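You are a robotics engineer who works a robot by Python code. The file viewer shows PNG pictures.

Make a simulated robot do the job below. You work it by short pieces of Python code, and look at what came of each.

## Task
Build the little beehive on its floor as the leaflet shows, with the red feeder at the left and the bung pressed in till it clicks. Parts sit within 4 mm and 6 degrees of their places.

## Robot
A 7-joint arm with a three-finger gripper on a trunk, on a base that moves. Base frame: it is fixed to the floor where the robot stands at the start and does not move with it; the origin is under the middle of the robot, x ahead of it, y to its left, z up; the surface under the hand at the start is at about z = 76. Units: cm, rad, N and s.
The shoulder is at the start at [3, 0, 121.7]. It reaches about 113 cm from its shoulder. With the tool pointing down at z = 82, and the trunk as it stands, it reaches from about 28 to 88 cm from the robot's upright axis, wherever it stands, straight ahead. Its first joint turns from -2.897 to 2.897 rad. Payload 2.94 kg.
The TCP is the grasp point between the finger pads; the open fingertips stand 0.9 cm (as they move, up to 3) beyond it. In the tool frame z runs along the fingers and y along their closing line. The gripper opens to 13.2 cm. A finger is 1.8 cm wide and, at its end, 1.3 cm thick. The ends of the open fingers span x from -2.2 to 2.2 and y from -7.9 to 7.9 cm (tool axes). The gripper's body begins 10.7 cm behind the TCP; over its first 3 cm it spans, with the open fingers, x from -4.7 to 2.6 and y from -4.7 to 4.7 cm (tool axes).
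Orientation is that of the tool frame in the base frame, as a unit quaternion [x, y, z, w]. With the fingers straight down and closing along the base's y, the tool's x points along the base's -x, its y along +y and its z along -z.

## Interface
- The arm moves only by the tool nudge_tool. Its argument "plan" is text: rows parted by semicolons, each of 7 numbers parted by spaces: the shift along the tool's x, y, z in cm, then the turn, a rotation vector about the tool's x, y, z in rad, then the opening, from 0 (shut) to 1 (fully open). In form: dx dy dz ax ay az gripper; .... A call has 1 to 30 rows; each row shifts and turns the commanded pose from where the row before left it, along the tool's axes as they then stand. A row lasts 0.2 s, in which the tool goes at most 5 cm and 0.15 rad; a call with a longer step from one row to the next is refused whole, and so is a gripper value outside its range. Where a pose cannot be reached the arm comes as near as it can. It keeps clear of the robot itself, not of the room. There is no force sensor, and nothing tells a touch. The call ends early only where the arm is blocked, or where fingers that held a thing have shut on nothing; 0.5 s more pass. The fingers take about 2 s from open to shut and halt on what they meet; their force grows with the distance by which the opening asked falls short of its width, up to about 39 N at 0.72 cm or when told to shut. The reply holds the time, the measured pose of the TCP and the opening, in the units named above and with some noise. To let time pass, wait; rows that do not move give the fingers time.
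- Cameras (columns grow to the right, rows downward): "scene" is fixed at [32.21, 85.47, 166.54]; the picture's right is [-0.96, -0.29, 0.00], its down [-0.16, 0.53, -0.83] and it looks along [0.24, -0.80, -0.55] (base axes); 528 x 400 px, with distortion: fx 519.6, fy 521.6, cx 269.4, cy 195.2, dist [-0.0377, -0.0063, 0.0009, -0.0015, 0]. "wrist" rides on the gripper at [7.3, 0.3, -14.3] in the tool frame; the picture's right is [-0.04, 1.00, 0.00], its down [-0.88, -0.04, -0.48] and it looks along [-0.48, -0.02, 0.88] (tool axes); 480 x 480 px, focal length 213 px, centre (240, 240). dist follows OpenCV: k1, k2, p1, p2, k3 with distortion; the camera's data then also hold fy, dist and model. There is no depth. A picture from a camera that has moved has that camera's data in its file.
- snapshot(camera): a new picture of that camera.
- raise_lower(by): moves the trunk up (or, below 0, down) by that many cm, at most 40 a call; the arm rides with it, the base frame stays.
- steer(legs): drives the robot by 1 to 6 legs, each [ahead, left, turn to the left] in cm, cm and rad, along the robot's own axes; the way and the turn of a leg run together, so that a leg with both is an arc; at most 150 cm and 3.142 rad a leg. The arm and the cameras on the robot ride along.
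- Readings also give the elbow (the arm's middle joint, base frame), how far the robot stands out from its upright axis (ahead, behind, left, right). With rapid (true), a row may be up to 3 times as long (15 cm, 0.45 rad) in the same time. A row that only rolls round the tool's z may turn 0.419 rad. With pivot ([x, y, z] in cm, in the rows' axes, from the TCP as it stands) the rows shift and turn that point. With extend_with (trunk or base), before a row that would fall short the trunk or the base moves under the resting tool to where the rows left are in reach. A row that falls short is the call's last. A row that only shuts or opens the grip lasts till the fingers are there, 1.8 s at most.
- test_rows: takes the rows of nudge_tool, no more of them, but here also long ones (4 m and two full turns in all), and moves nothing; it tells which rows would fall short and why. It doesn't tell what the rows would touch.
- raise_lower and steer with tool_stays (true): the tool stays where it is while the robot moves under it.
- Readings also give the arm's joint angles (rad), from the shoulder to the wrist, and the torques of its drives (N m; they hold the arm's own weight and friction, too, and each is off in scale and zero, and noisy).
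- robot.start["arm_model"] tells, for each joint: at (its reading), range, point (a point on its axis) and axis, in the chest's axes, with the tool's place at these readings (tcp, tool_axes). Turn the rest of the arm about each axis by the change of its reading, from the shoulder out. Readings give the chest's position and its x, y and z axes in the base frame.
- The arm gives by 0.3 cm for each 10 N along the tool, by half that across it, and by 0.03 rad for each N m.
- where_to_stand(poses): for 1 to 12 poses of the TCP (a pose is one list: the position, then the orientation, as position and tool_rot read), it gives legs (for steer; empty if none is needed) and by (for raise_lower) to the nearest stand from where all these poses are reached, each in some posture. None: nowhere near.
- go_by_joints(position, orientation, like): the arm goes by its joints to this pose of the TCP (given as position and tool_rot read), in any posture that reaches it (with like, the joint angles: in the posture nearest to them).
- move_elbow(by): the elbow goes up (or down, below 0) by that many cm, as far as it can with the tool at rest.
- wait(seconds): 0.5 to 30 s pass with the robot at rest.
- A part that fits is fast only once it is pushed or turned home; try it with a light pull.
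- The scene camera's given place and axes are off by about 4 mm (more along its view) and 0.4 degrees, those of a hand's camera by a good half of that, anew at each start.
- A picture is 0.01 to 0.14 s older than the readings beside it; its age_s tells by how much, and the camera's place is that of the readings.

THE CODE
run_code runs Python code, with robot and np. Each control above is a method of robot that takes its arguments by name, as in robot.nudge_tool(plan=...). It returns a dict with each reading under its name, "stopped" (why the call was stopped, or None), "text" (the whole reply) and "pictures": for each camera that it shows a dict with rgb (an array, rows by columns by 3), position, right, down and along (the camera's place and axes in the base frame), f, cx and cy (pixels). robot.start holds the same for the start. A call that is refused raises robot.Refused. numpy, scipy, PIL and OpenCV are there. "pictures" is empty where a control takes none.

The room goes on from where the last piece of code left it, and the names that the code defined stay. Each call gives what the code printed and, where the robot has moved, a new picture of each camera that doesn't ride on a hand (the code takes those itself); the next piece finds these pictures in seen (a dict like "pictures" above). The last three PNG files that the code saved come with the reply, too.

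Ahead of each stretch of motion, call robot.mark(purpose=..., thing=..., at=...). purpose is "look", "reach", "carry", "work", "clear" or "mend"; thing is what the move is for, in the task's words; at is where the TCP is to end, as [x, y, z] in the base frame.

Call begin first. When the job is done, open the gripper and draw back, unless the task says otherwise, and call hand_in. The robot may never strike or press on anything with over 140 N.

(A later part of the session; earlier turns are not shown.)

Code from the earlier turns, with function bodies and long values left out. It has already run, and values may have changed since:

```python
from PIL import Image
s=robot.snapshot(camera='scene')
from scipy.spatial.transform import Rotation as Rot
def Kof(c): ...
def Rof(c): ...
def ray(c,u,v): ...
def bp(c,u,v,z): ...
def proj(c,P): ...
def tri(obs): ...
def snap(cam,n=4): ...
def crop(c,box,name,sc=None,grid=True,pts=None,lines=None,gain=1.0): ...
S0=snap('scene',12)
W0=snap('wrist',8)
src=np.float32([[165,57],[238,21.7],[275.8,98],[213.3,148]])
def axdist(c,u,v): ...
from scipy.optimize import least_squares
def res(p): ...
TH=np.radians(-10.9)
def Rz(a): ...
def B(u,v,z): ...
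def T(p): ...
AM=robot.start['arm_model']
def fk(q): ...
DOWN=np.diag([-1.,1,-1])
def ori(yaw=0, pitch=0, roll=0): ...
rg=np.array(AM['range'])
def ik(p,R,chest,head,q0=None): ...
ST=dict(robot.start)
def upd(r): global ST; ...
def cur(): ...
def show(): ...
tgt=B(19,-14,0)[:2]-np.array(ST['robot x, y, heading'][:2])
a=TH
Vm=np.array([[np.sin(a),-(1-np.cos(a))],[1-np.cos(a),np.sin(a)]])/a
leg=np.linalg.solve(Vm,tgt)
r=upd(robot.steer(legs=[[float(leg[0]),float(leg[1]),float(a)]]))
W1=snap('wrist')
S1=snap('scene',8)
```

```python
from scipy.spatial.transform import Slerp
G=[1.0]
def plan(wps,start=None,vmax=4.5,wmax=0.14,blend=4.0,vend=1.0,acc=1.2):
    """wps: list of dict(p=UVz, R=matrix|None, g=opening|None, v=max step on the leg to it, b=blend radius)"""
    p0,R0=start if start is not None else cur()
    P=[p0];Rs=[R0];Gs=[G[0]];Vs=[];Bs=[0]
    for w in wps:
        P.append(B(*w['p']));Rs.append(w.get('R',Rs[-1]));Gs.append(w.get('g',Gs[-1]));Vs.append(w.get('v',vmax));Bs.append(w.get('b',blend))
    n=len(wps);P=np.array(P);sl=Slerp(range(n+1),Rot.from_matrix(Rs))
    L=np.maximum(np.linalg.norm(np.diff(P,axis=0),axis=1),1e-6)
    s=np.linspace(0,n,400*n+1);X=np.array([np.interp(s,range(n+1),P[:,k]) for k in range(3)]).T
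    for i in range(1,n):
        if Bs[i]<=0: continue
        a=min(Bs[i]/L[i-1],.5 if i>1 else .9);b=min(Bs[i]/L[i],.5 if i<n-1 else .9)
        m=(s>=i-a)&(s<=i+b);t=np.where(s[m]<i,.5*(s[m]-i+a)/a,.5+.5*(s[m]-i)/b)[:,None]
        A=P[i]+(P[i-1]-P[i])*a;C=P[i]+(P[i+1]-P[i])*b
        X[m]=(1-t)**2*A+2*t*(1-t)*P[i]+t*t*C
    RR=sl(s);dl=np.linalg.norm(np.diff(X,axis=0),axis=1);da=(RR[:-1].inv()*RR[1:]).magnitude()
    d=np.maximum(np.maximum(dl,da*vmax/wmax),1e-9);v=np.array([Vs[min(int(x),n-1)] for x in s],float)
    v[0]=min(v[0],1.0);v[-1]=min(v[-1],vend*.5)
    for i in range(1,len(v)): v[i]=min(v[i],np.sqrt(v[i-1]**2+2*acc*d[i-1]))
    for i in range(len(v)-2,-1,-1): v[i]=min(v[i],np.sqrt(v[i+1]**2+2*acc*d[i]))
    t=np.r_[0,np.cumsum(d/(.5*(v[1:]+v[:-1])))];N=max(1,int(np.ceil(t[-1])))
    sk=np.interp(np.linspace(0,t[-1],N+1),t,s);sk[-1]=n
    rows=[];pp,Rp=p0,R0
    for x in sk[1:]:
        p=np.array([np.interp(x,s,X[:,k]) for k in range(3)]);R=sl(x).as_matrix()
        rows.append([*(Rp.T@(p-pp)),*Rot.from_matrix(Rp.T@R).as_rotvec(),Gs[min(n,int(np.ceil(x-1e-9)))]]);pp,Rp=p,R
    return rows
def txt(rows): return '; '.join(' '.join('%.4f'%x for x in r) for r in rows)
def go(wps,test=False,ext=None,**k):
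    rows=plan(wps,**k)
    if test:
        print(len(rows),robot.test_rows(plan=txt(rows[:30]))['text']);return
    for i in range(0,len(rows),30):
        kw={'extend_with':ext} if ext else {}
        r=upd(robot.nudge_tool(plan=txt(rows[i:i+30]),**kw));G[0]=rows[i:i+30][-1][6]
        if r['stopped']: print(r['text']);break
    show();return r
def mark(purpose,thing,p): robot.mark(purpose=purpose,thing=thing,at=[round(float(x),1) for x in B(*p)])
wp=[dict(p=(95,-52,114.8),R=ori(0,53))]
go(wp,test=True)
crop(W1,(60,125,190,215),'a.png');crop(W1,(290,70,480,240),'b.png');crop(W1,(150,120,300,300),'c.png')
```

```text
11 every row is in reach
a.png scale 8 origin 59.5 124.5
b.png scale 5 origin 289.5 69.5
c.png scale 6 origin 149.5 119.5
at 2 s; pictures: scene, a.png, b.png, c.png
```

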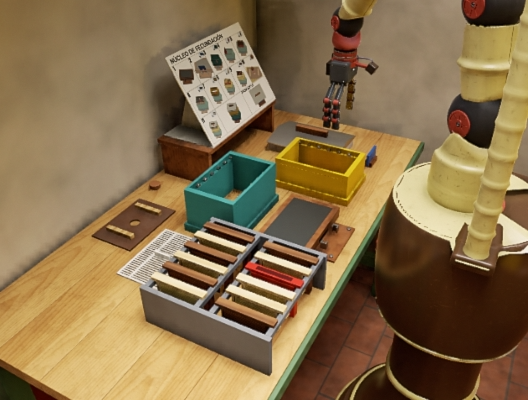

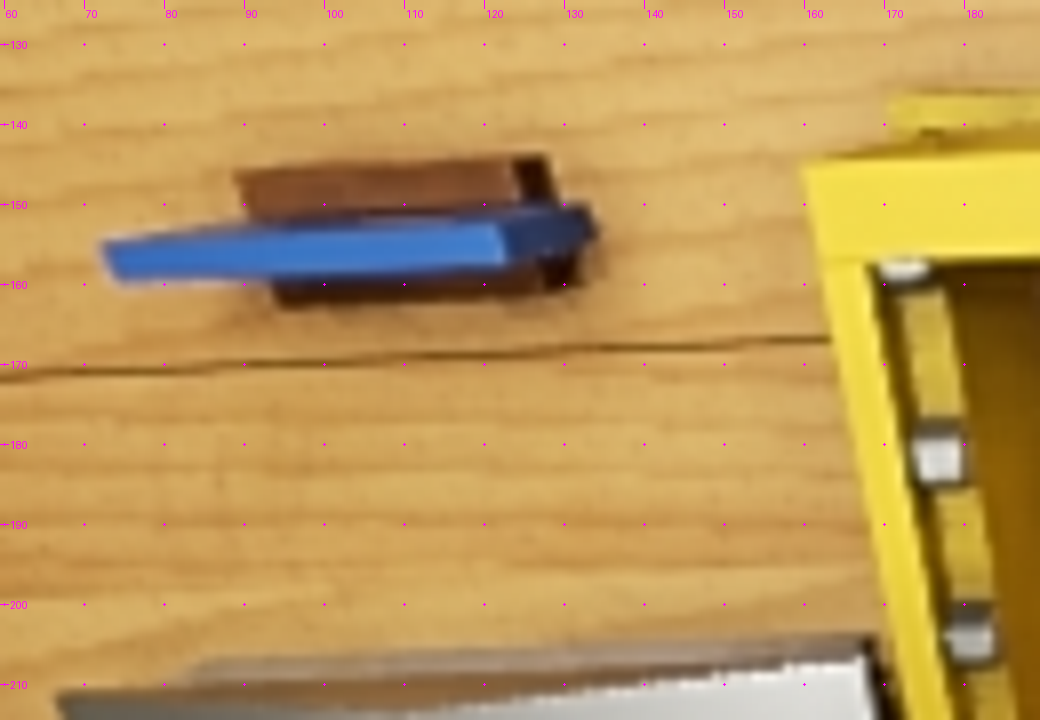

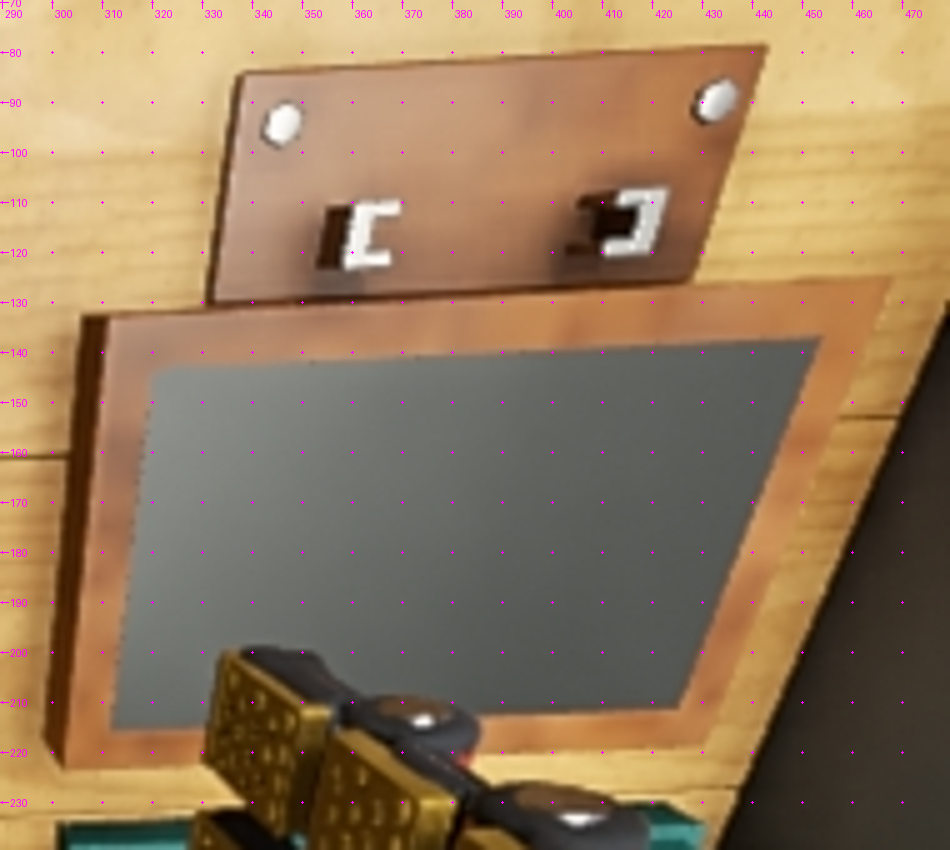

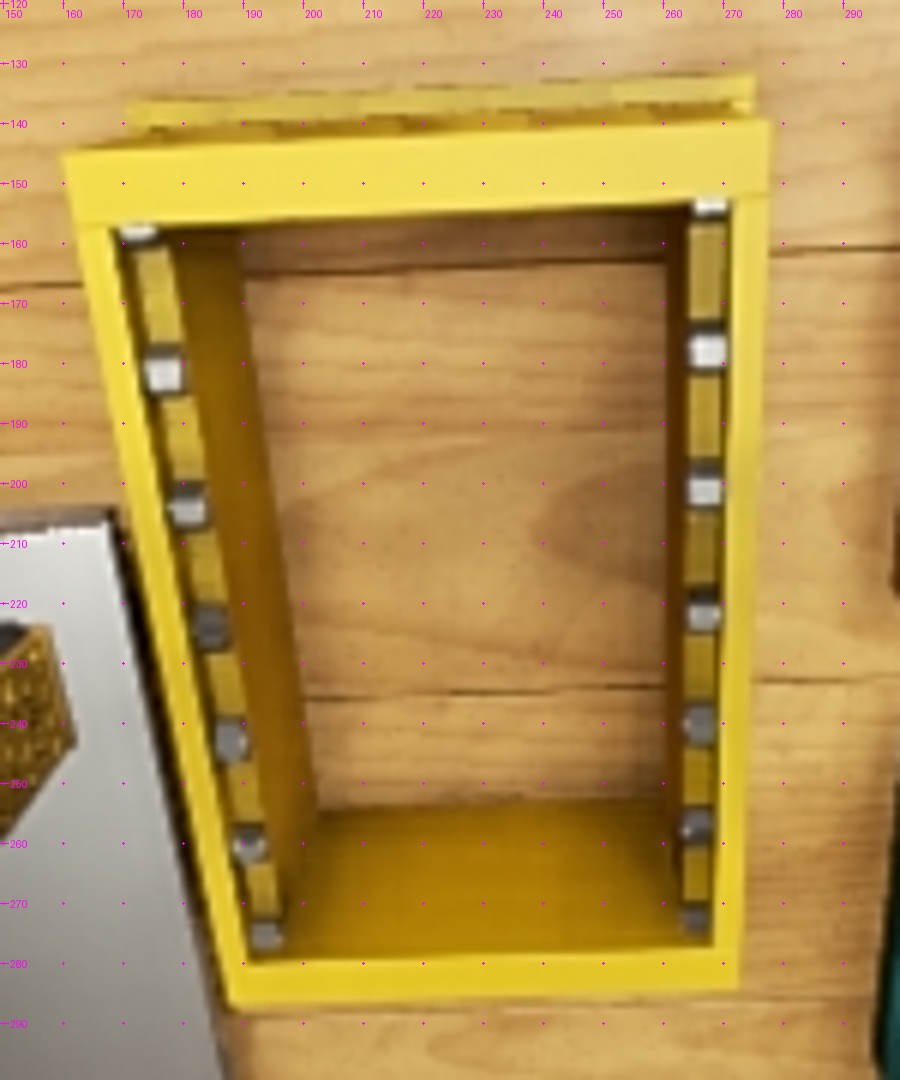

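```python
mark('look','leaflet',wp[-1]['p'])
r=go(wp)
print(r['text'], r['pictures'].keys())
W2=snap('wrist',8)
Image.fromarray(W2['rgb']).crop((30,0,450,350)).rotate(180).resize((1470,1225),Image.LANCZOS).save('a.png')
```

```text
t 5.1 UVz [ 94.9  -51.85 114.93] yaw -0.3 lean [52.96 -0.12] gap 13.22 
 q [0.649, 0.295, 0.695, 1.196, 1.328, 0.517, -1.712] tq [2.36, -32.24, -27.07, -14.32, 0.65, 0.11, 0.01]
time: 5.1
position: [83.38, -68.86, 114.93]
tool_rot: [0.088, 0.891, -0.042, 0.444]
finger_gap: 13.22
joint angles: [0.649, 0.295, 0.695, 1.196, 1.328, 0.517, -1.712]
joint torques: [2.36, -32.24, -27.07, -14.32, 0.65, 0.11, 0.01]
elbow: [37.43, -38.0, 151.83]
joints allow a turn about the tool's z of: [4.887, -1.92]
trunk travel left (down, up): [-28.0, 26.0]
robot x, y, heading: [16.17, -16.95, -0.187]
stands out: [77.8, 28.8, 27.0, 47.6]
chest position: [16.67, -17.34, 121.59]
chest axes: [[0.983, -0.1835, -0.0047], [0.1835, 0.983, 0.002], [0.0042, -0.0028, 1.0]] dict_keys([])
at 5 s; pictures: scene, a.png
```

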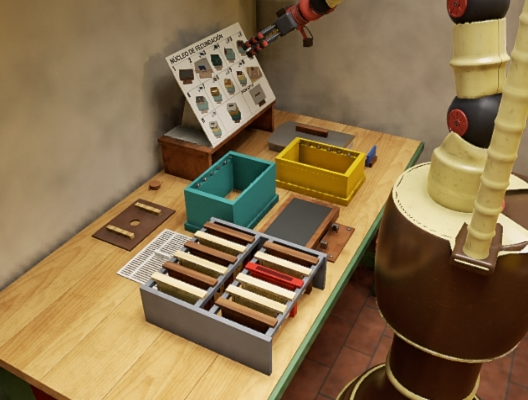

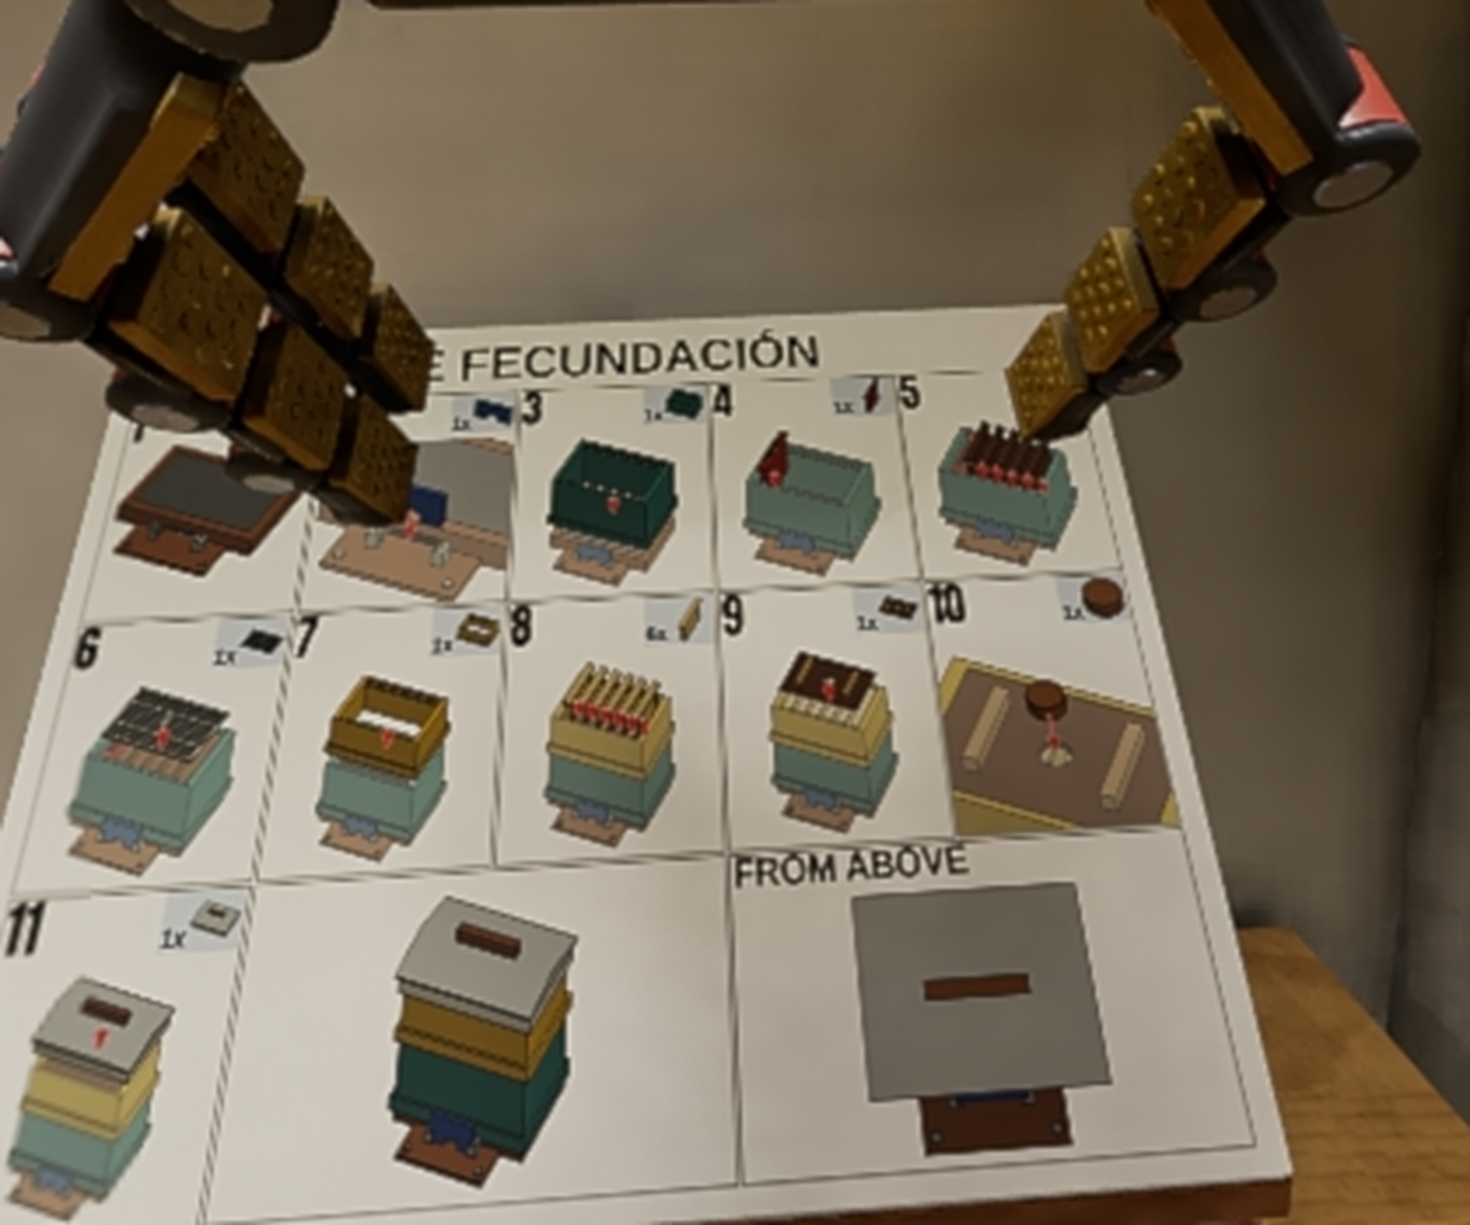

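```python
im=Image.fromarray((255*(W2['rgb']/255.)**.7).astype(np.uint8)).crop((30,0,450,350)).rotate(180)
im.crop((85,105,325,175)).resize((1920,560),Image.LANCZOS).save('a.png')
im.crop((0,170,200,350)).resize((1400,1260),Image.LANCZOS).save('b.png')
crop(S1,(260,110,390,180),'c.png',sc=10,gain=1.3)
```

```text
c.png scale 10 origin 259.5 109.5
at 5 s; pictures: a.png, b.png, c.png
```

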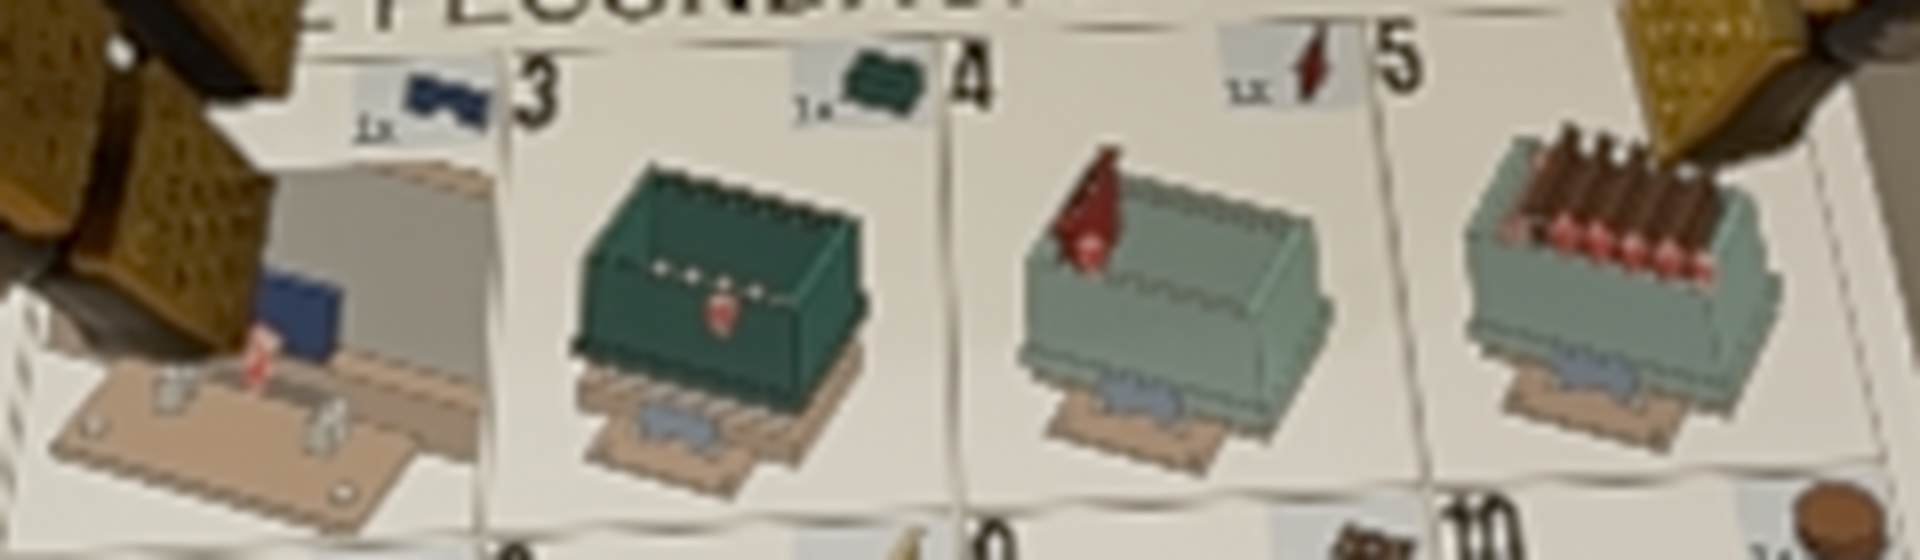

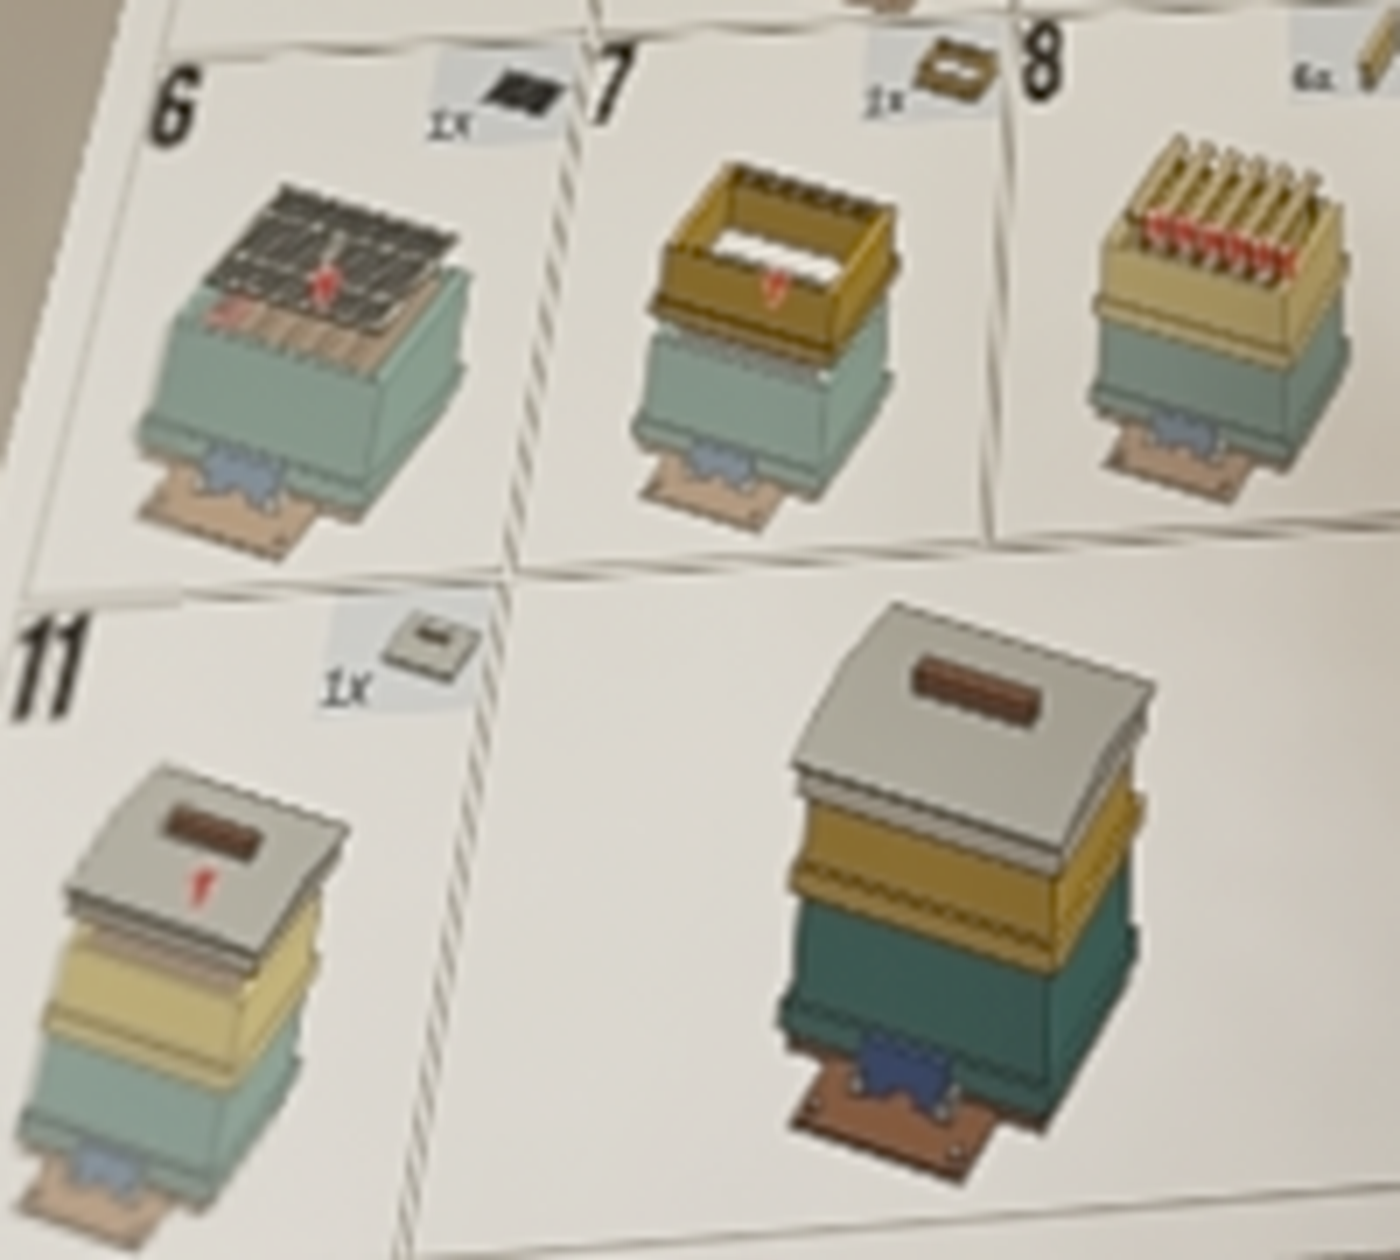

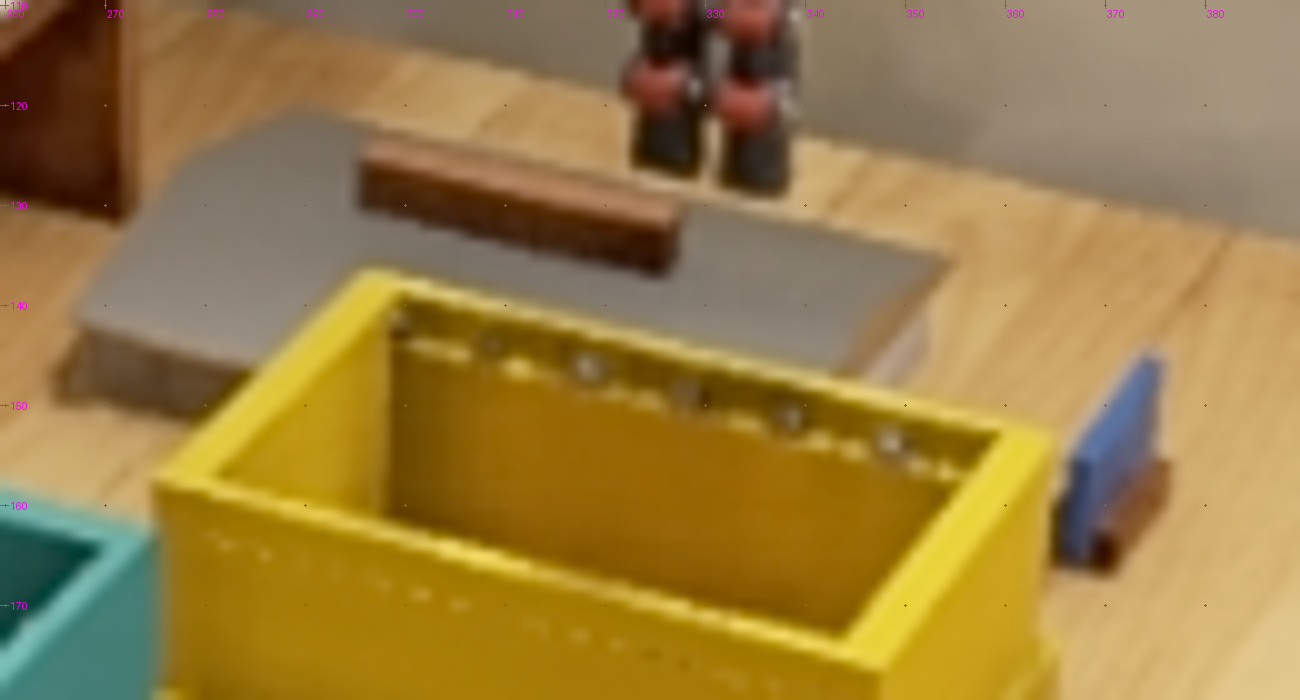

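```python
for i in range(3):
    c=robot.snapshot(camera='wrist')['pictures']['wrist'];print(c['position'].tolist(),c['along'].tolist())
for c in (W0,W1,W2): c['cx']=c['cy']=239.5
OB={'screwR':[(S0,348.5,228.5),(W0,211.3,188.7),(W1,346,94.2)],'screwL':[(S0,330.5,255.3),(W0,280,198.3),(W1,433,89.6)],
'fl nearR':[(S0,339,207),(W0,179,214),(W1,311.3,132.4)],'fl farR':[(S0,291,193),(W0,178.7,279),(W1,302.2,223.3)],
'fl nearL':[(W0,303,230),(W1,468,124.7)],'fl farL':[(W0,284.3,291.3),(W1,432,218.3)],
'mesh nearR':[(S0,331.5,207.7),(W0,186.7,223),(W1,320.3,143)],'mesh farR':[(S0,293,197),(W0,185.7,274.5),(W1,311.5,215.5)],
'mesh nearL':[(W0,293.3,236.8),(W1,453.8,136.8)],'mesh farL':[(W0,279.2,285.4),(W1,425,211)],
'Y nearL':[(S0,348,175.7),(W0,129,226.5),(W1,278,139.3)],'Y farL':[(S0,274.7,157.5),(W0,140,329),(W1,272.5,284.2)],'Y nearR':[(S1,364.7,153),(W0,24.5,213.3),(W1,159.7,145)],'Y farR':[(S1,296,136.2),(W1,187.7,287.3)],
'blue topR':[(S1,374.7,145),(W1,73.2,157.3)],'blue topL':[(S1,367.8,155),(W1,122.3,155),(W0,6,203.5)],'blue botL':[(S1,367.3,166),(W1,133.7,152),(W0,26,197.5)],
}
for k,o in OB.items():
    P,e=tri(o);ww=[x for x in o if 'dist' not in x[0]]
    print(k,T(P),e, T(tri(ww)[0]) if len(ww)>1 else '')
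```

```text
[67.86, -65.6, 117.84] [0.9661, -0.2099, -0.1506]
[67.86, -65.6, 117.84] [0.9661, -0.2099, -0.1506]
[67.86, -65.6, 117.84] [0.9661, -0.2099, -0.1506]
screwR [ 50.42 -22.92  77.99] [-0.83  0.5  -1.78  0.1   1.62 -1.94] [ 50.6  -22.7   77.04]
screwL [50.4  -9.91 78.  ] [-0.42  0.41 -1.35  0.41  1.92 -1.67] [50.52 -9.47 77.15]
fl nearR [ 55.43 -28.24  80.29] [-0.35  0.8  -2.17  0.68  1.56 -1.22] [ 55.66 -28.12  79.24]
fl farR [ 70.73 -28.13  80.37] [-0.02  1.05 -2.04  1.16  1.27 -0.51] [ 71.38 -27.99  79.15]
fl nearL [55.47 -4.05 79.44] [ 0.09  0.19 -0.18 -0.21] [55.47 -4.05 79.44]
fl farL [70.95 -3.97 79.83] [ 0.12  0.31 -0.28 -0.31] [70.95 -3.97 79.83]
mesh nearR [ 57.03 -26.71  80.44] [ 0.05  0.89 -1.88  1.01  1.42 -0.76] [ 57.22 -26.57  79.47]
mesh farR [ 69.28 -26.59  80.33] [ 0.1   0.97 -1.69  1.07  1.11 -0.34] [ 69.76 -26.44  79.32]
mesh nearL [57.12 -5.59 79.55] [ 0.02  0.05 -0.05 -0.06] [57.12 -5.59 79.55]
mesh farL [69.62 -5.45 79.5 ] [ 0.  0. -0. -0.] [69.62 -5.45 79.5 ]
Y nearL [ 55.71 -34.4   87.25] [-0.7   1.41 -4.42  1.27  2.25 -2.04] [ 56.07 -34.41  85.9 ]
Y farL [ 79.53 -34.35  87.04] [-0.03  1.25 -2.39  1.62  1.03 -0.24] [ 80.47 -34.37  85.93]
Y nearR [ 55.82 -49.59  87.29] [-0.44  1.37 -4.87  1.7   0.89 -1.6 ] [ 56.13 -50.18  85.95]
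Y farR [ 79.4  -49.69  87.7 ] [ 0.43  0.5  -0.05  1.25] 
blue topR [ 57.16 -64.5   83.21] [-0.84  0.06 -1.54 -1.8 ] 
blue topL [ 57.1  -57.21  82.43] [-1.02  1.46  0.42 -2.64 -5.51  1.58] [ 57.68 -58.43  80.36]
blue botL [ 57.05 -57.22  78.44] [-1.59  0.93  0.35 -2.63 -4.46  0.2 ] [ 57.65 -58.18  76.66]
at 5 s; pictures: none, as the robot has not moved
```

```python
def wsnap():
    c=snap('wrist',4);c['cx']=c['cy']=239.5;c['tcp']=cur();c['gap']=ST['finger_gap'];return c
mark('reach','blue entrance slide',(57.6,-62,82.5))
r=go([dict(p=(57.6,-62,101),R=ori(90),g=0.27)])
W3=wsnap();S3=snap('scene',6)
r=upd(robot.raise_lower(by=-9));show()
W4=wsnap();S4=snap('scene',6)
crop(W3,(0,0,480,480),'a.png');crop(W4,(0,0,480,480),'b.png');crop(S4,(330,60,420,180),'c.png')
```

```text
t 9.5 UVz [ 57.45 -62.25 101.1 ] yaw 90.0 lean [ 0.09 -0.07] gap 3.57 
 q [0.948, 0.244, 0.717, 1.34, 0.005, 0.831, -2.517] tq [2.05, -27.69, -24.76, -12.01, -0.4, -0.04, -0.04]
t 11.7 UVz [ 57.41 -62.08  92.2 ] yaw 90.0 lean [ 0.09 -0.07] gap 3.57 
 q [0.949, 0.246, 0.724, 1.333, 0.005, 0.829, -2.517] tq [2.13, -27.62, -24.64, -11.76, -0.4, -0.21, -0.04]
a.png scale 2 origin -0.5 -0.5
b.png scale 2 origin -0.5 -0.5
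c.png scale 9 origin 329.5 59.5
at 12 s; pictures: scene, a.png, b.png, c.png
```

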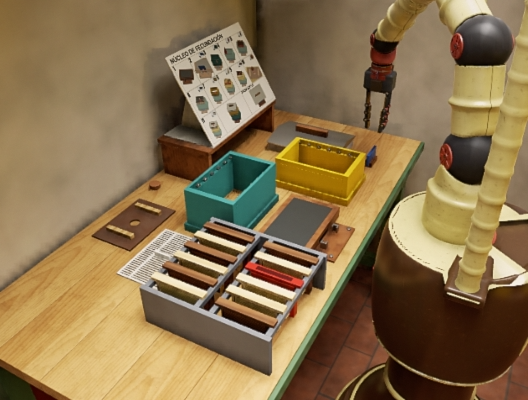

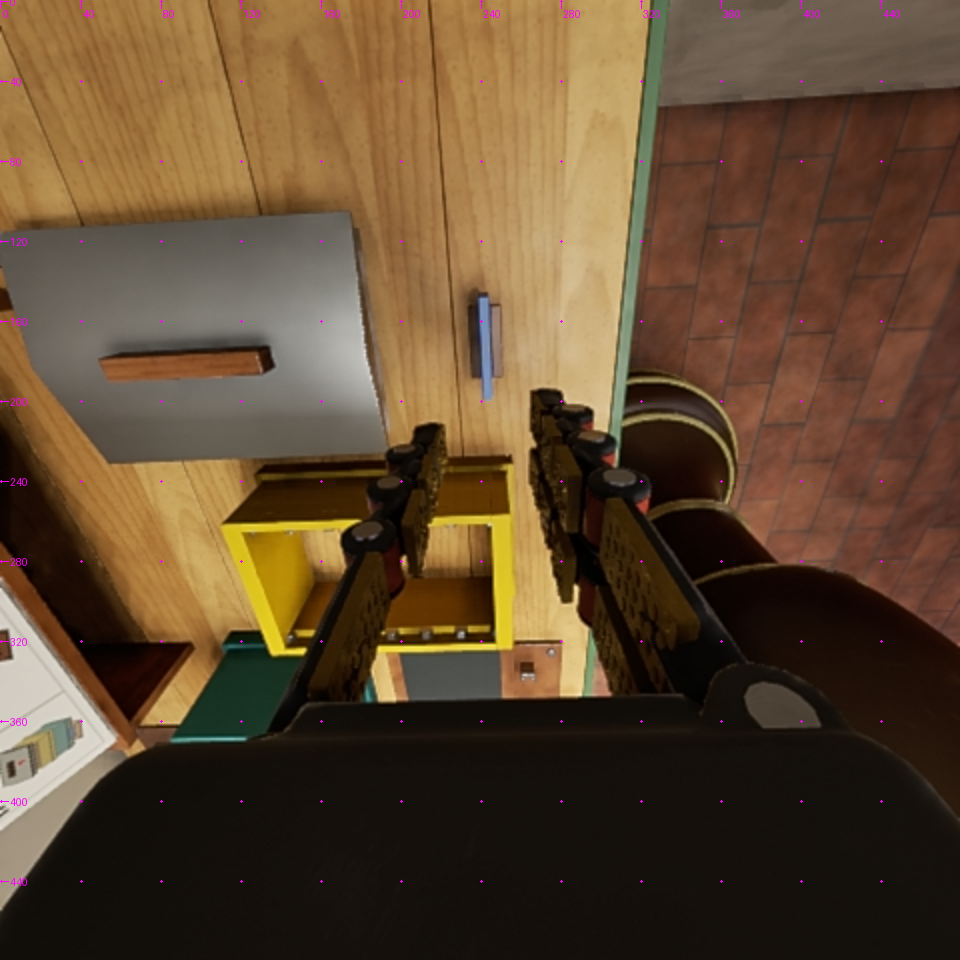

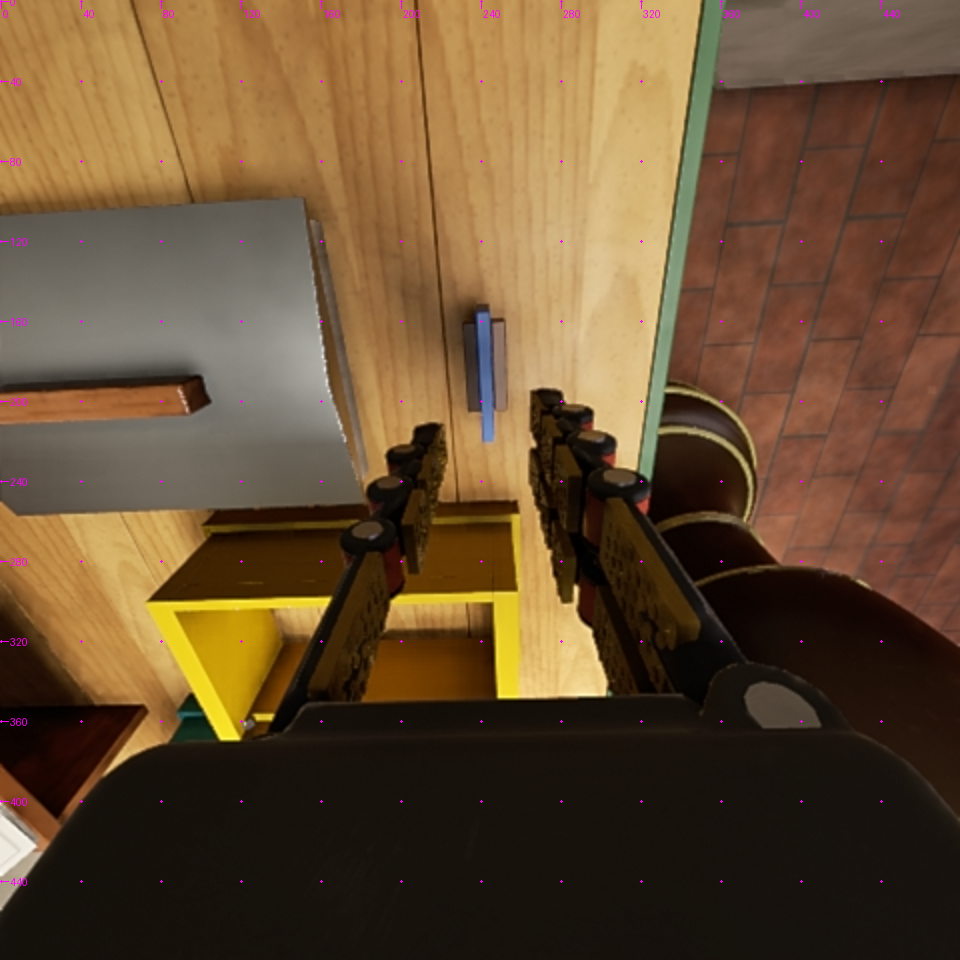

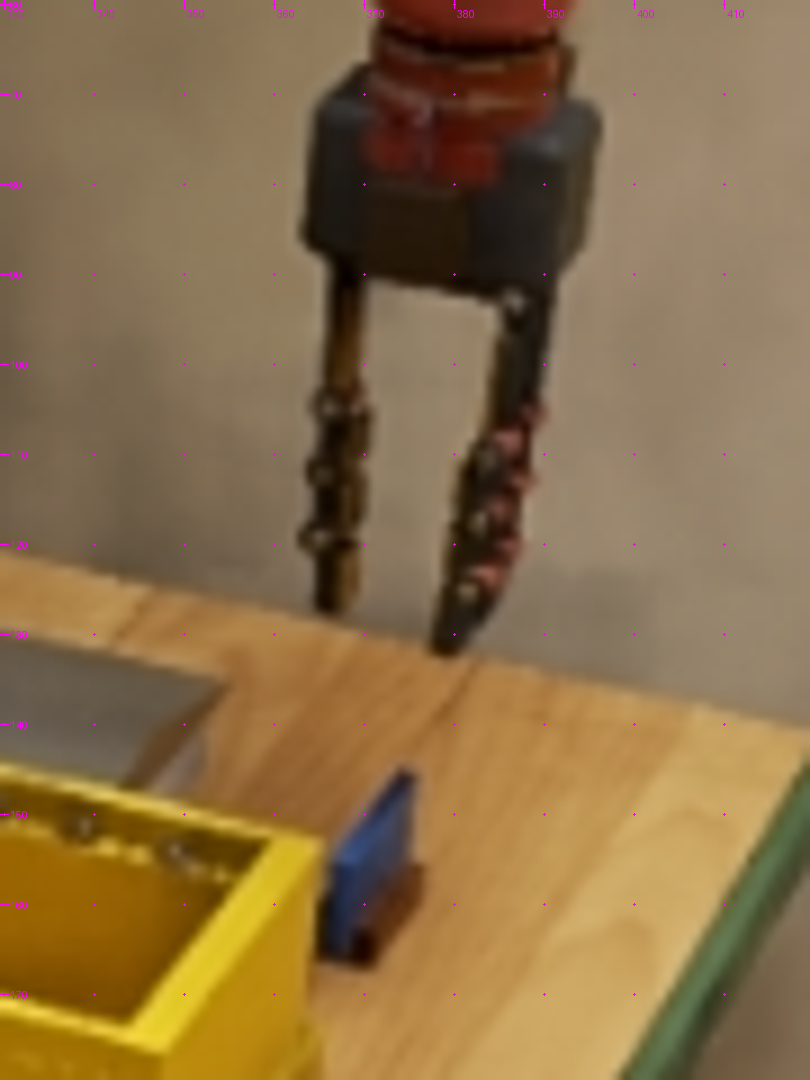

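```python
from scipy.ndimage import map_coordinates, gaussian_filter
CAL={'w':np.zeros(6),'s':np.zeros(6)}
def fix(c,cal=None,extra=None):
    k=(CAL if cal is None else cal)['s' if 'dist' in c else 'w']
    if extra is not None: k=k+extra
    R=Rof(c);d=dict(c);d['position']=np.array(c['position'])+R.T@k[3:]
    R2=Rot.from_rotvec(np.radians(k[:3])).as_matrix().T@R;d['right'],d['down'],d['along']=R2;return d
def BB(P): return np.atleast_2d(np.array(P,float))@Rz(TH).T
def pj(c,P): return proj(fix(c),BB(P))
def bz(c,u,v,z): return T(bp(fix(c),u,v,z))
def tr(*o):
    P,e=tri([(fix(c),u,v) for c,u,v in o]);return T(P),e
def rect(u,v,z,du,dv,yaw=0):
    # corners: nearR, nearL, farL, farR ; edges 0 near,1 left,2 far,3 right
    P=np.array([[-du,-dv,0],[-du,dv,0],[du,dv,0],[du,-dv,0],[-du,-dv,0]])/2
    return P@Rz(np.radians(yaw)).T+[u,v,z]
def view(c,box,name,lines=None,pts=None,**k):
    crop(fix(c),box,name,lines=None if lines is None else [BB(l) for l in lines],pts=None if pts is None else BB(pts),**k)
def edgepts(c,a,b,r=2.0,t0=.08,t1=.92,step=2.0,thr=5):
    if 'fl' not in c: c['fl']=gaussian_filter(c['rgb'].astype(float),(.5,.5,0))
    a=np.array(a,float);b=np.array(b,float);L=np.linalg.norm(b-a);d=(b-a)/L;n=np.array([-d[1],d[0]]);out=[]
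    o=np.arange(-r-.5,r+.51,.1);H,W_=c['rgb'].shape[:2]
    if 'sp' not in c:
        from scipy.ndimage import spline_filter
        c['sp']=[spline_filter(c['fl'][...,k]) for k in range(3)]
    for t in np.linspace(t0,t1,int(np.clip(L*(t1-t0)/step,2,25))):
        p=a+t*(b-a)
        if not(3<p[0]<W_-4 and 3<p[1]<H-4): continue
        pr=0
        for e in (-.7,0,.7):
            q=p+e*d+o[:,None]*n;pr=pr+np.array([map_coordinates(c['sp'][k],[q[:,1],q[:,0]],order=3,prefilter=False) for k in range(3)]).T/3
        g=np.linalg.norm(pr[10:]-pr[:-10],axis=1);i=g.argmax()
        if g[i]>thr and 0<i<len(g)-1: out.append(p+o[i+5]*n)
    return np.array(out).reshape(-1,2)
def linedist(cf,A,Bp,pts):
    q=proj(cf,BB([A,Bp]));d=q[1]-q[0];d/=np.linalg.norm(d);return (pts-q[0])@np.array([-d[1],d[0]])
view(W3,(100,130,300,350),'a.png',gain=1.3);view(W4,(200,140,310,310),'b.png',gain=1.5);view(W4,(60,240,280,380),'c.png')
```

```text
a.png scale 5 origin 99.5 129.5
b.png scale 6 origin 199.5 139.5
c.png scale 5 origin 59.5 239.5
at 12 s; pictures: a.png, b.png, c.png
```

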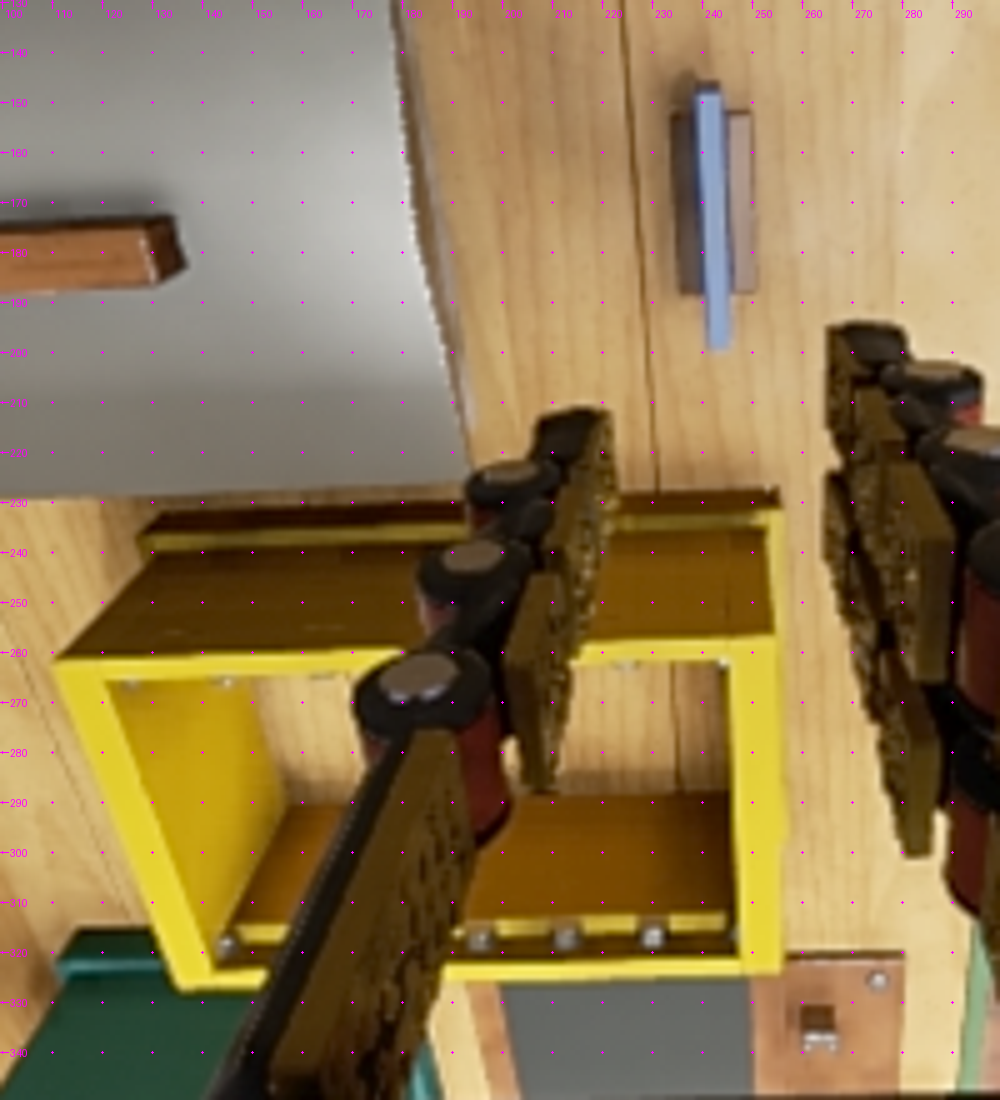

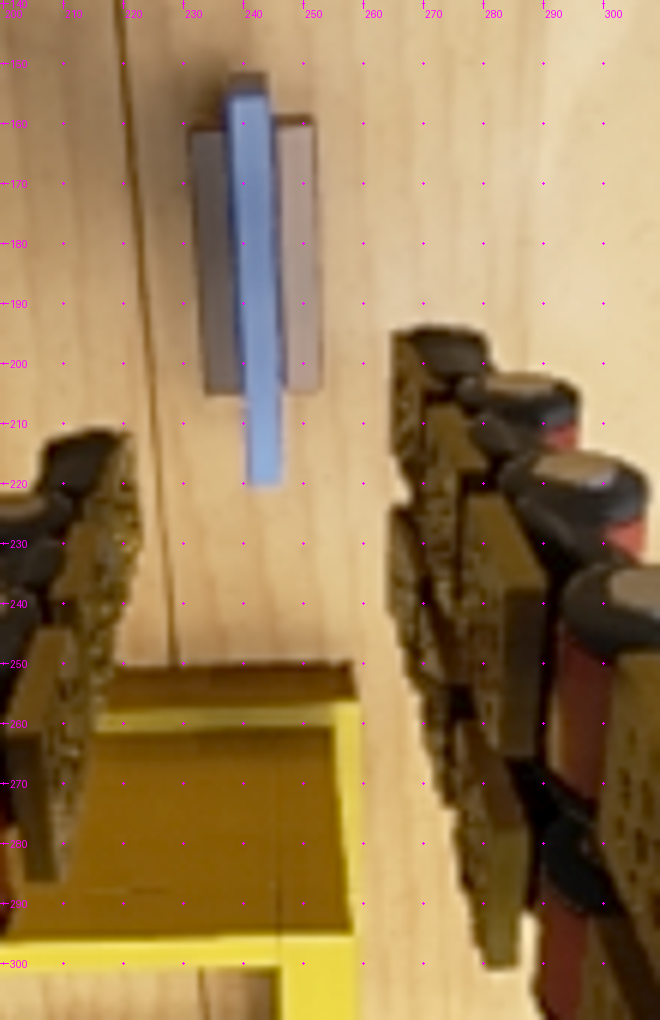

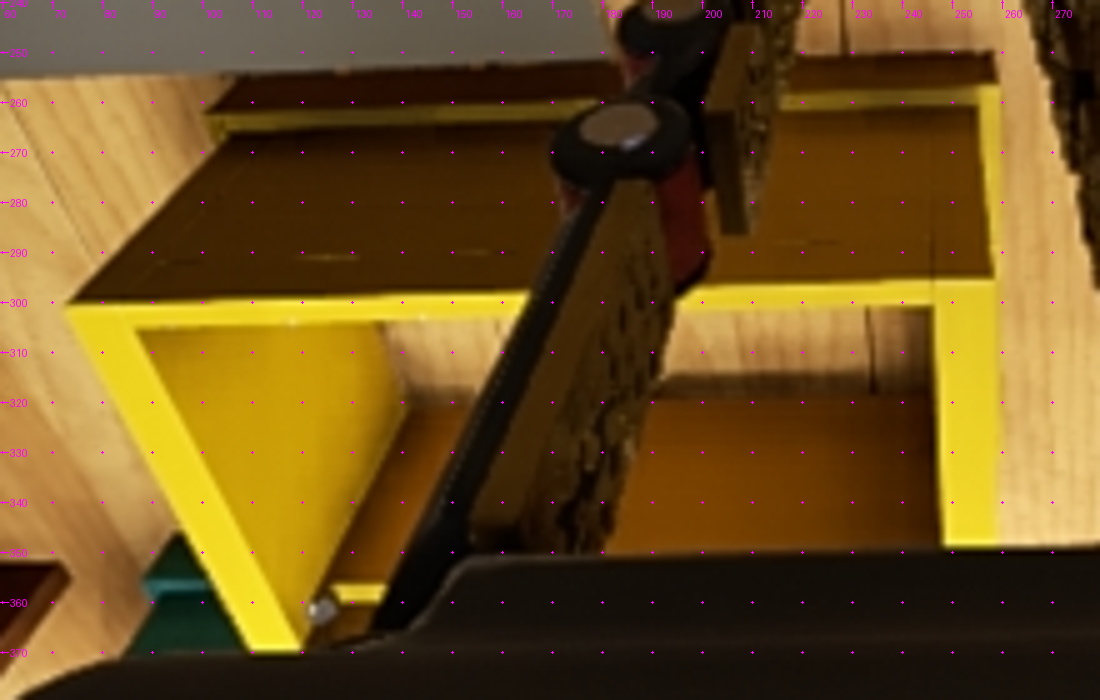

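```python
OB['screwR']+= [(W3,275.2,325.4)]
OB['Y nearL']+=[(W3,256,324.2)];OB['Y farL']+=[(W3,135,327.9)]
OB['Y nearR']+=[(W3,255.3,256.3),(W4,258.6,295.2)];OB['Y farR']+=[(W3,110.4,261.4),(W4,72.3,300.4)]
OB['Yi farR']=[(W1,191,279.8),(W3,120.3,265.4),(W4,86.4,305.2)];OB['Yi nearR']=[(W1,167.8,157.2),(W3,245.8,261),(W4,246.2,300.7),(W0,33.3,223.4)]
OB['Yi nearL']=[(W1,271.7,151.8),(W3,247.6,321)]
OB['blue topR']+=[(W3,241.3,148),(W4,241,155.5)];OB['blue topL']+=[(W3,243.4,199.7),(W4,243.5,220.6)]
OB['blue botR']=[(W3,241,145.6),(W4,240.8,151.6)];del OB['blue botR']
OB['plate nearR']=[(W0,204.6,179.8),(W1,338.3,84.2),(W3,280.3,321),(S0,354.5,227.7)]
OB['plate nearL']=[(W0,288.2,191.8),(W1,443.3,78.4),(S0,333.8,261.2)]
def bundle(OB,loose=()):
    cams=[];
    for o in OB.values():
        for c,_,_ in o:
            if 'dist' not in c and not any(c is d for d in cams): cams.append(c)
    keys=list(OB);P0=np.array([tri([(fix(c),u,v) for c,u,v in OB[k]])[0] for k in keys]);nc=len(cams)
    sig=np.r_[[.25]*3,[.25,.25,.4],[.4]*3,[.4,.4,.8]]
    for c in cams: sig=np.r_[sig,([.15]*3+[.3]*3) if any(c is d for d in loose) else [.05]*3+[.04]*3]
    def f(x):
        cal={'w':x[:6],'s':x[6:12]};cf={id(c):fix(c,cal,x[12+6*i:18+6*i]) for i,c in enumerate(cams)};sc=fix(S0,cal)
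        P=x[12+6*nc:].reshape(-1,3);e=[]
        for k,p in zip(keys,P):
            for c,u,v in OB[k]: e.append((proj(cf.get(id(c),sc),p)[0]-[u,v])/.35)
        return np.r_[np.ravel(e),x[:len(sig)]/sig]
    r=least_squares(f,np.r_[CAL['w'],CAL['s'],np.zeros(6*nc),P0.ravel()],loss='soft_l1',f_scale=2)
    sd=np.sqrt(np.diag(np.linalg.inv(r.jac.T@r.jac)))
    print('w',r.x[:6],sd[:6]);print('s',r.x[6:12],sd[6:12]);print(r.x[12:12+6*nc].reshape(-1,6))
    i=0
    for k,p in zip(keys,r.x[12+6*nc:].reshape(-1,3)):
        n=2*len(OB[k]);print(k,T(p),np.round(r.fun[i:i+n]*.35,1));i+=n
    CAL['w']=r.x[:6];CAL['s']=r.x[6:12]
bundle(OB,loose=[W0])
```

```text
w [ 0.27 -0.13  0.11 -0.19 -0.01 -0.03] [0.12 0.14 0.16 0.1  0.18 0.3 ]
s [-0.33 -0.11  0.28  0.09  0.    0.14] [0.15 0.12 0.22 0.35 0.36 0.66]
[[-0.08  0.03  0.04  0.01  0.02 -0.27]
 [ 0.   -0.01  0.01 -0.   -0.   -0.  ]
 [ 0.01 -0.01 -0.02 -0.02  0.01 -0.  ]
 [ 0.    0.01  0.    0.02 -0.01  0.01]]
screwR [ 50.4  -22.94  77.02] [-0.1 -0.2  0.2 -0.2 -0.1 -0.  -0.1  0.1]
screwL [50.38 -9.69 77.16] [ 0.1  0.1 -0.1  0.1  0.   0. ]
fl nearR [ 55.47 -28.39  79.31] [ 0.3 -0.1  0.1 -0.1  0.   0.2]
fl farR [ 71.07 -28.34  79.37] [-0.1  0.1 -0.2 -0.   0.1 -0. ]
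fl nearL [55.38 -4.24 79.4 ] [ 0.1  0.1 -0.1 -0.1]
fl farL [70.86 -4.26 79.81] [ 0.   0.1 -0.  -0.1]
mesh nearR [ 57.06 -26.84  79.5 ] [ 0.7 -0.   0.2  0.  -0.1  0.2]
mesh farR [ 69.56 -26.76  79.38] [ 0.1 -0.   0.1 -0.1 -0.   0.1]
mesh nearL [57.02 -5.8  79.51] [-0. -0.  0.  0.]
mesh farL [69.53 -5.73 79.45] [-0.1 -0.2  0.1  0.2]
Y nearL [ 55.83 -34.68  86.26] [-0.3  0.4 -0.6  0.1  0.4 -0.1  0.  -0.3]
Y farL [ 80.01 -34.67  86.25] [-0.4 -0.4 -0.2  0.2  0.3  0.1  0.5 -0.5]
Y nearR [ 55.84 -50.4   86.15] [ 0.6 -0.1  0.2 -0.1 -0.2 -0.1 -0.4  0.3 -0.1 -0.1]
Y farR [ 79.99 -50.46  86.09] [ 0.1  0.3 -0.1 -0.8 -0.6  0.2 -0.   0.1]
blue topR [ 57.37 -66.43  80.79] [ 0.3  0.2 -0.1  0.  -0.1 -0.1 -0.   0.2]
blue topL [ 57.34 -58.45  80.86] [-0.3  0.2 -0.  -0.1 -0.   0.6  0.1 -0.2  0.3  0.1]
blue botL [ 57.28 -58.38  76.89] [-0.9 -0.3 -0.1 -0.1  0.1 -0.2]
Yi farR [ 78.46 -49.59  86.11] [-0.   0.   0.1  0.2 -0.1 -0.1]
Yi nearR [ 57.41 -49.58  86.19] [ 0.1  0.  -0.4  0.3  0.1 -0.2 -0.1 -0.2]
Yi nearL [ 57.36 -35.5   86.17] [ 0.   0.3  0.5 -0.1]
plate nearR [ 49.03 -24.3   76.82] [ 0.3  0.2 -0.3 -0.   0.1  0.1  0.1 -0.1]
plate nearL [48.98 -8.35 76.76] [-0.1 -0.1  0.1 -0.  -0.3 -0. ]
at 12 s; pictures: none, as the robot has not moved
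```

```python
def toolray(c,u,v):
    p,R=c['tcp'];f=fix(c);return R.T@(f['position']-p),R.T@ray(f,u,v)
def toolpt(c,u,v,ax,val):
    o,d=toolray(c,u,v);return o+d*(val-o[ax])/d[ax]
print(toolray(W4,240,240))
print(toolpt(W4,221.5,211.5,0,.9),toolpt(W4,264.4,194.7,0,2.2),toolpt(W4,264.3,224,0,-.4))
for uv in [(359.7,110),(369.7,109.5),(367.8,122.3),(357.8,123.2),(362.7,112.5),(361.7,119.8),(413.3,107.3),(423.3,107),(420,120),(410,120.7),(418.3,109.7),(416.3,117.5)]: print(uv,bz(W1,*uv,78.8))
print(tr((W1,357.8,123.2),(W0,218,214.3)),tr((W1,420,120),(W0,267.7,220.2)))
print(bz(W4,237.6,157,80.83),bz(W4,244.3,157,80.83),bz(W4,240.5,220.5,80.83),bz(W4,246.5,220.5,80.83))
print(tr((W4,259,249.7),(W3,255.4,227),(S0,364,179)),tr((W4,259,249.7),(W3,255.4,227),(W0,66,190.5)))
```

```text
(array([  7.37,   0.09, -14.48]), array([-0.47, -0.02,  0.88]))
[ 0.9  -1.82  2.87] [2.2  1.87 2.9 ] [-0.4   1.86  2.76]
(359.7, 110) [ 52.69 -21.17  78.8 ]
(369.7, 109.5) [ 52.68 -19.65  78.8 ]
(367.8, 122.3) [ 54.41 -19.53  78.8 ]
(357.8, 123.2) [ 54.47 -21.07  78.8 ]
(362.7, 112.5) [ 53.04 -20.64  78.8 ]
(361.7, 119.8) [ 54.02 -20.57  78.8 ]
(413.3, 107.3) [ 52.67 -13.07  78.8 ]
(423.3, 107) [ 52.7  -11.56  78.8 ]
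(420, 120) [ 54.43 -11.45  78.8 ]
(410, 120.7) [ 54.47 -12.98  78.8 ]
(418.3, 109.7) [ 53.02 -12.2   78.8 ]
(416.3, 117.5) [ 54.06 -12.14  78.8 ]
(array([ 54.51, -21.16,  79.06]), array([ 0.2 ,  0.31, -0.14, -0.27])) (array([ 54.44, -11.54,  78.93]), array([ 0.02,  0.03, -0.01, -0.03]))
[ 57.78 -66.31  80.83] [ 57.02 -66.27  80.83] [ 57.8  -58.47  80.83] [ 57.01 -58.43  80.83]
(array([ 55.22, -51.08,  76.21]), array([-1.04,  0.28, -0.53,  0.16,  0.89,  0.16])) (array([ 55.09, -50.98,  75.98]), array([-0.33,  0.01,  0.07,  0.07, -0.12, -0.23]))
at 12 s; pictures: none, as the robot has not moved
```

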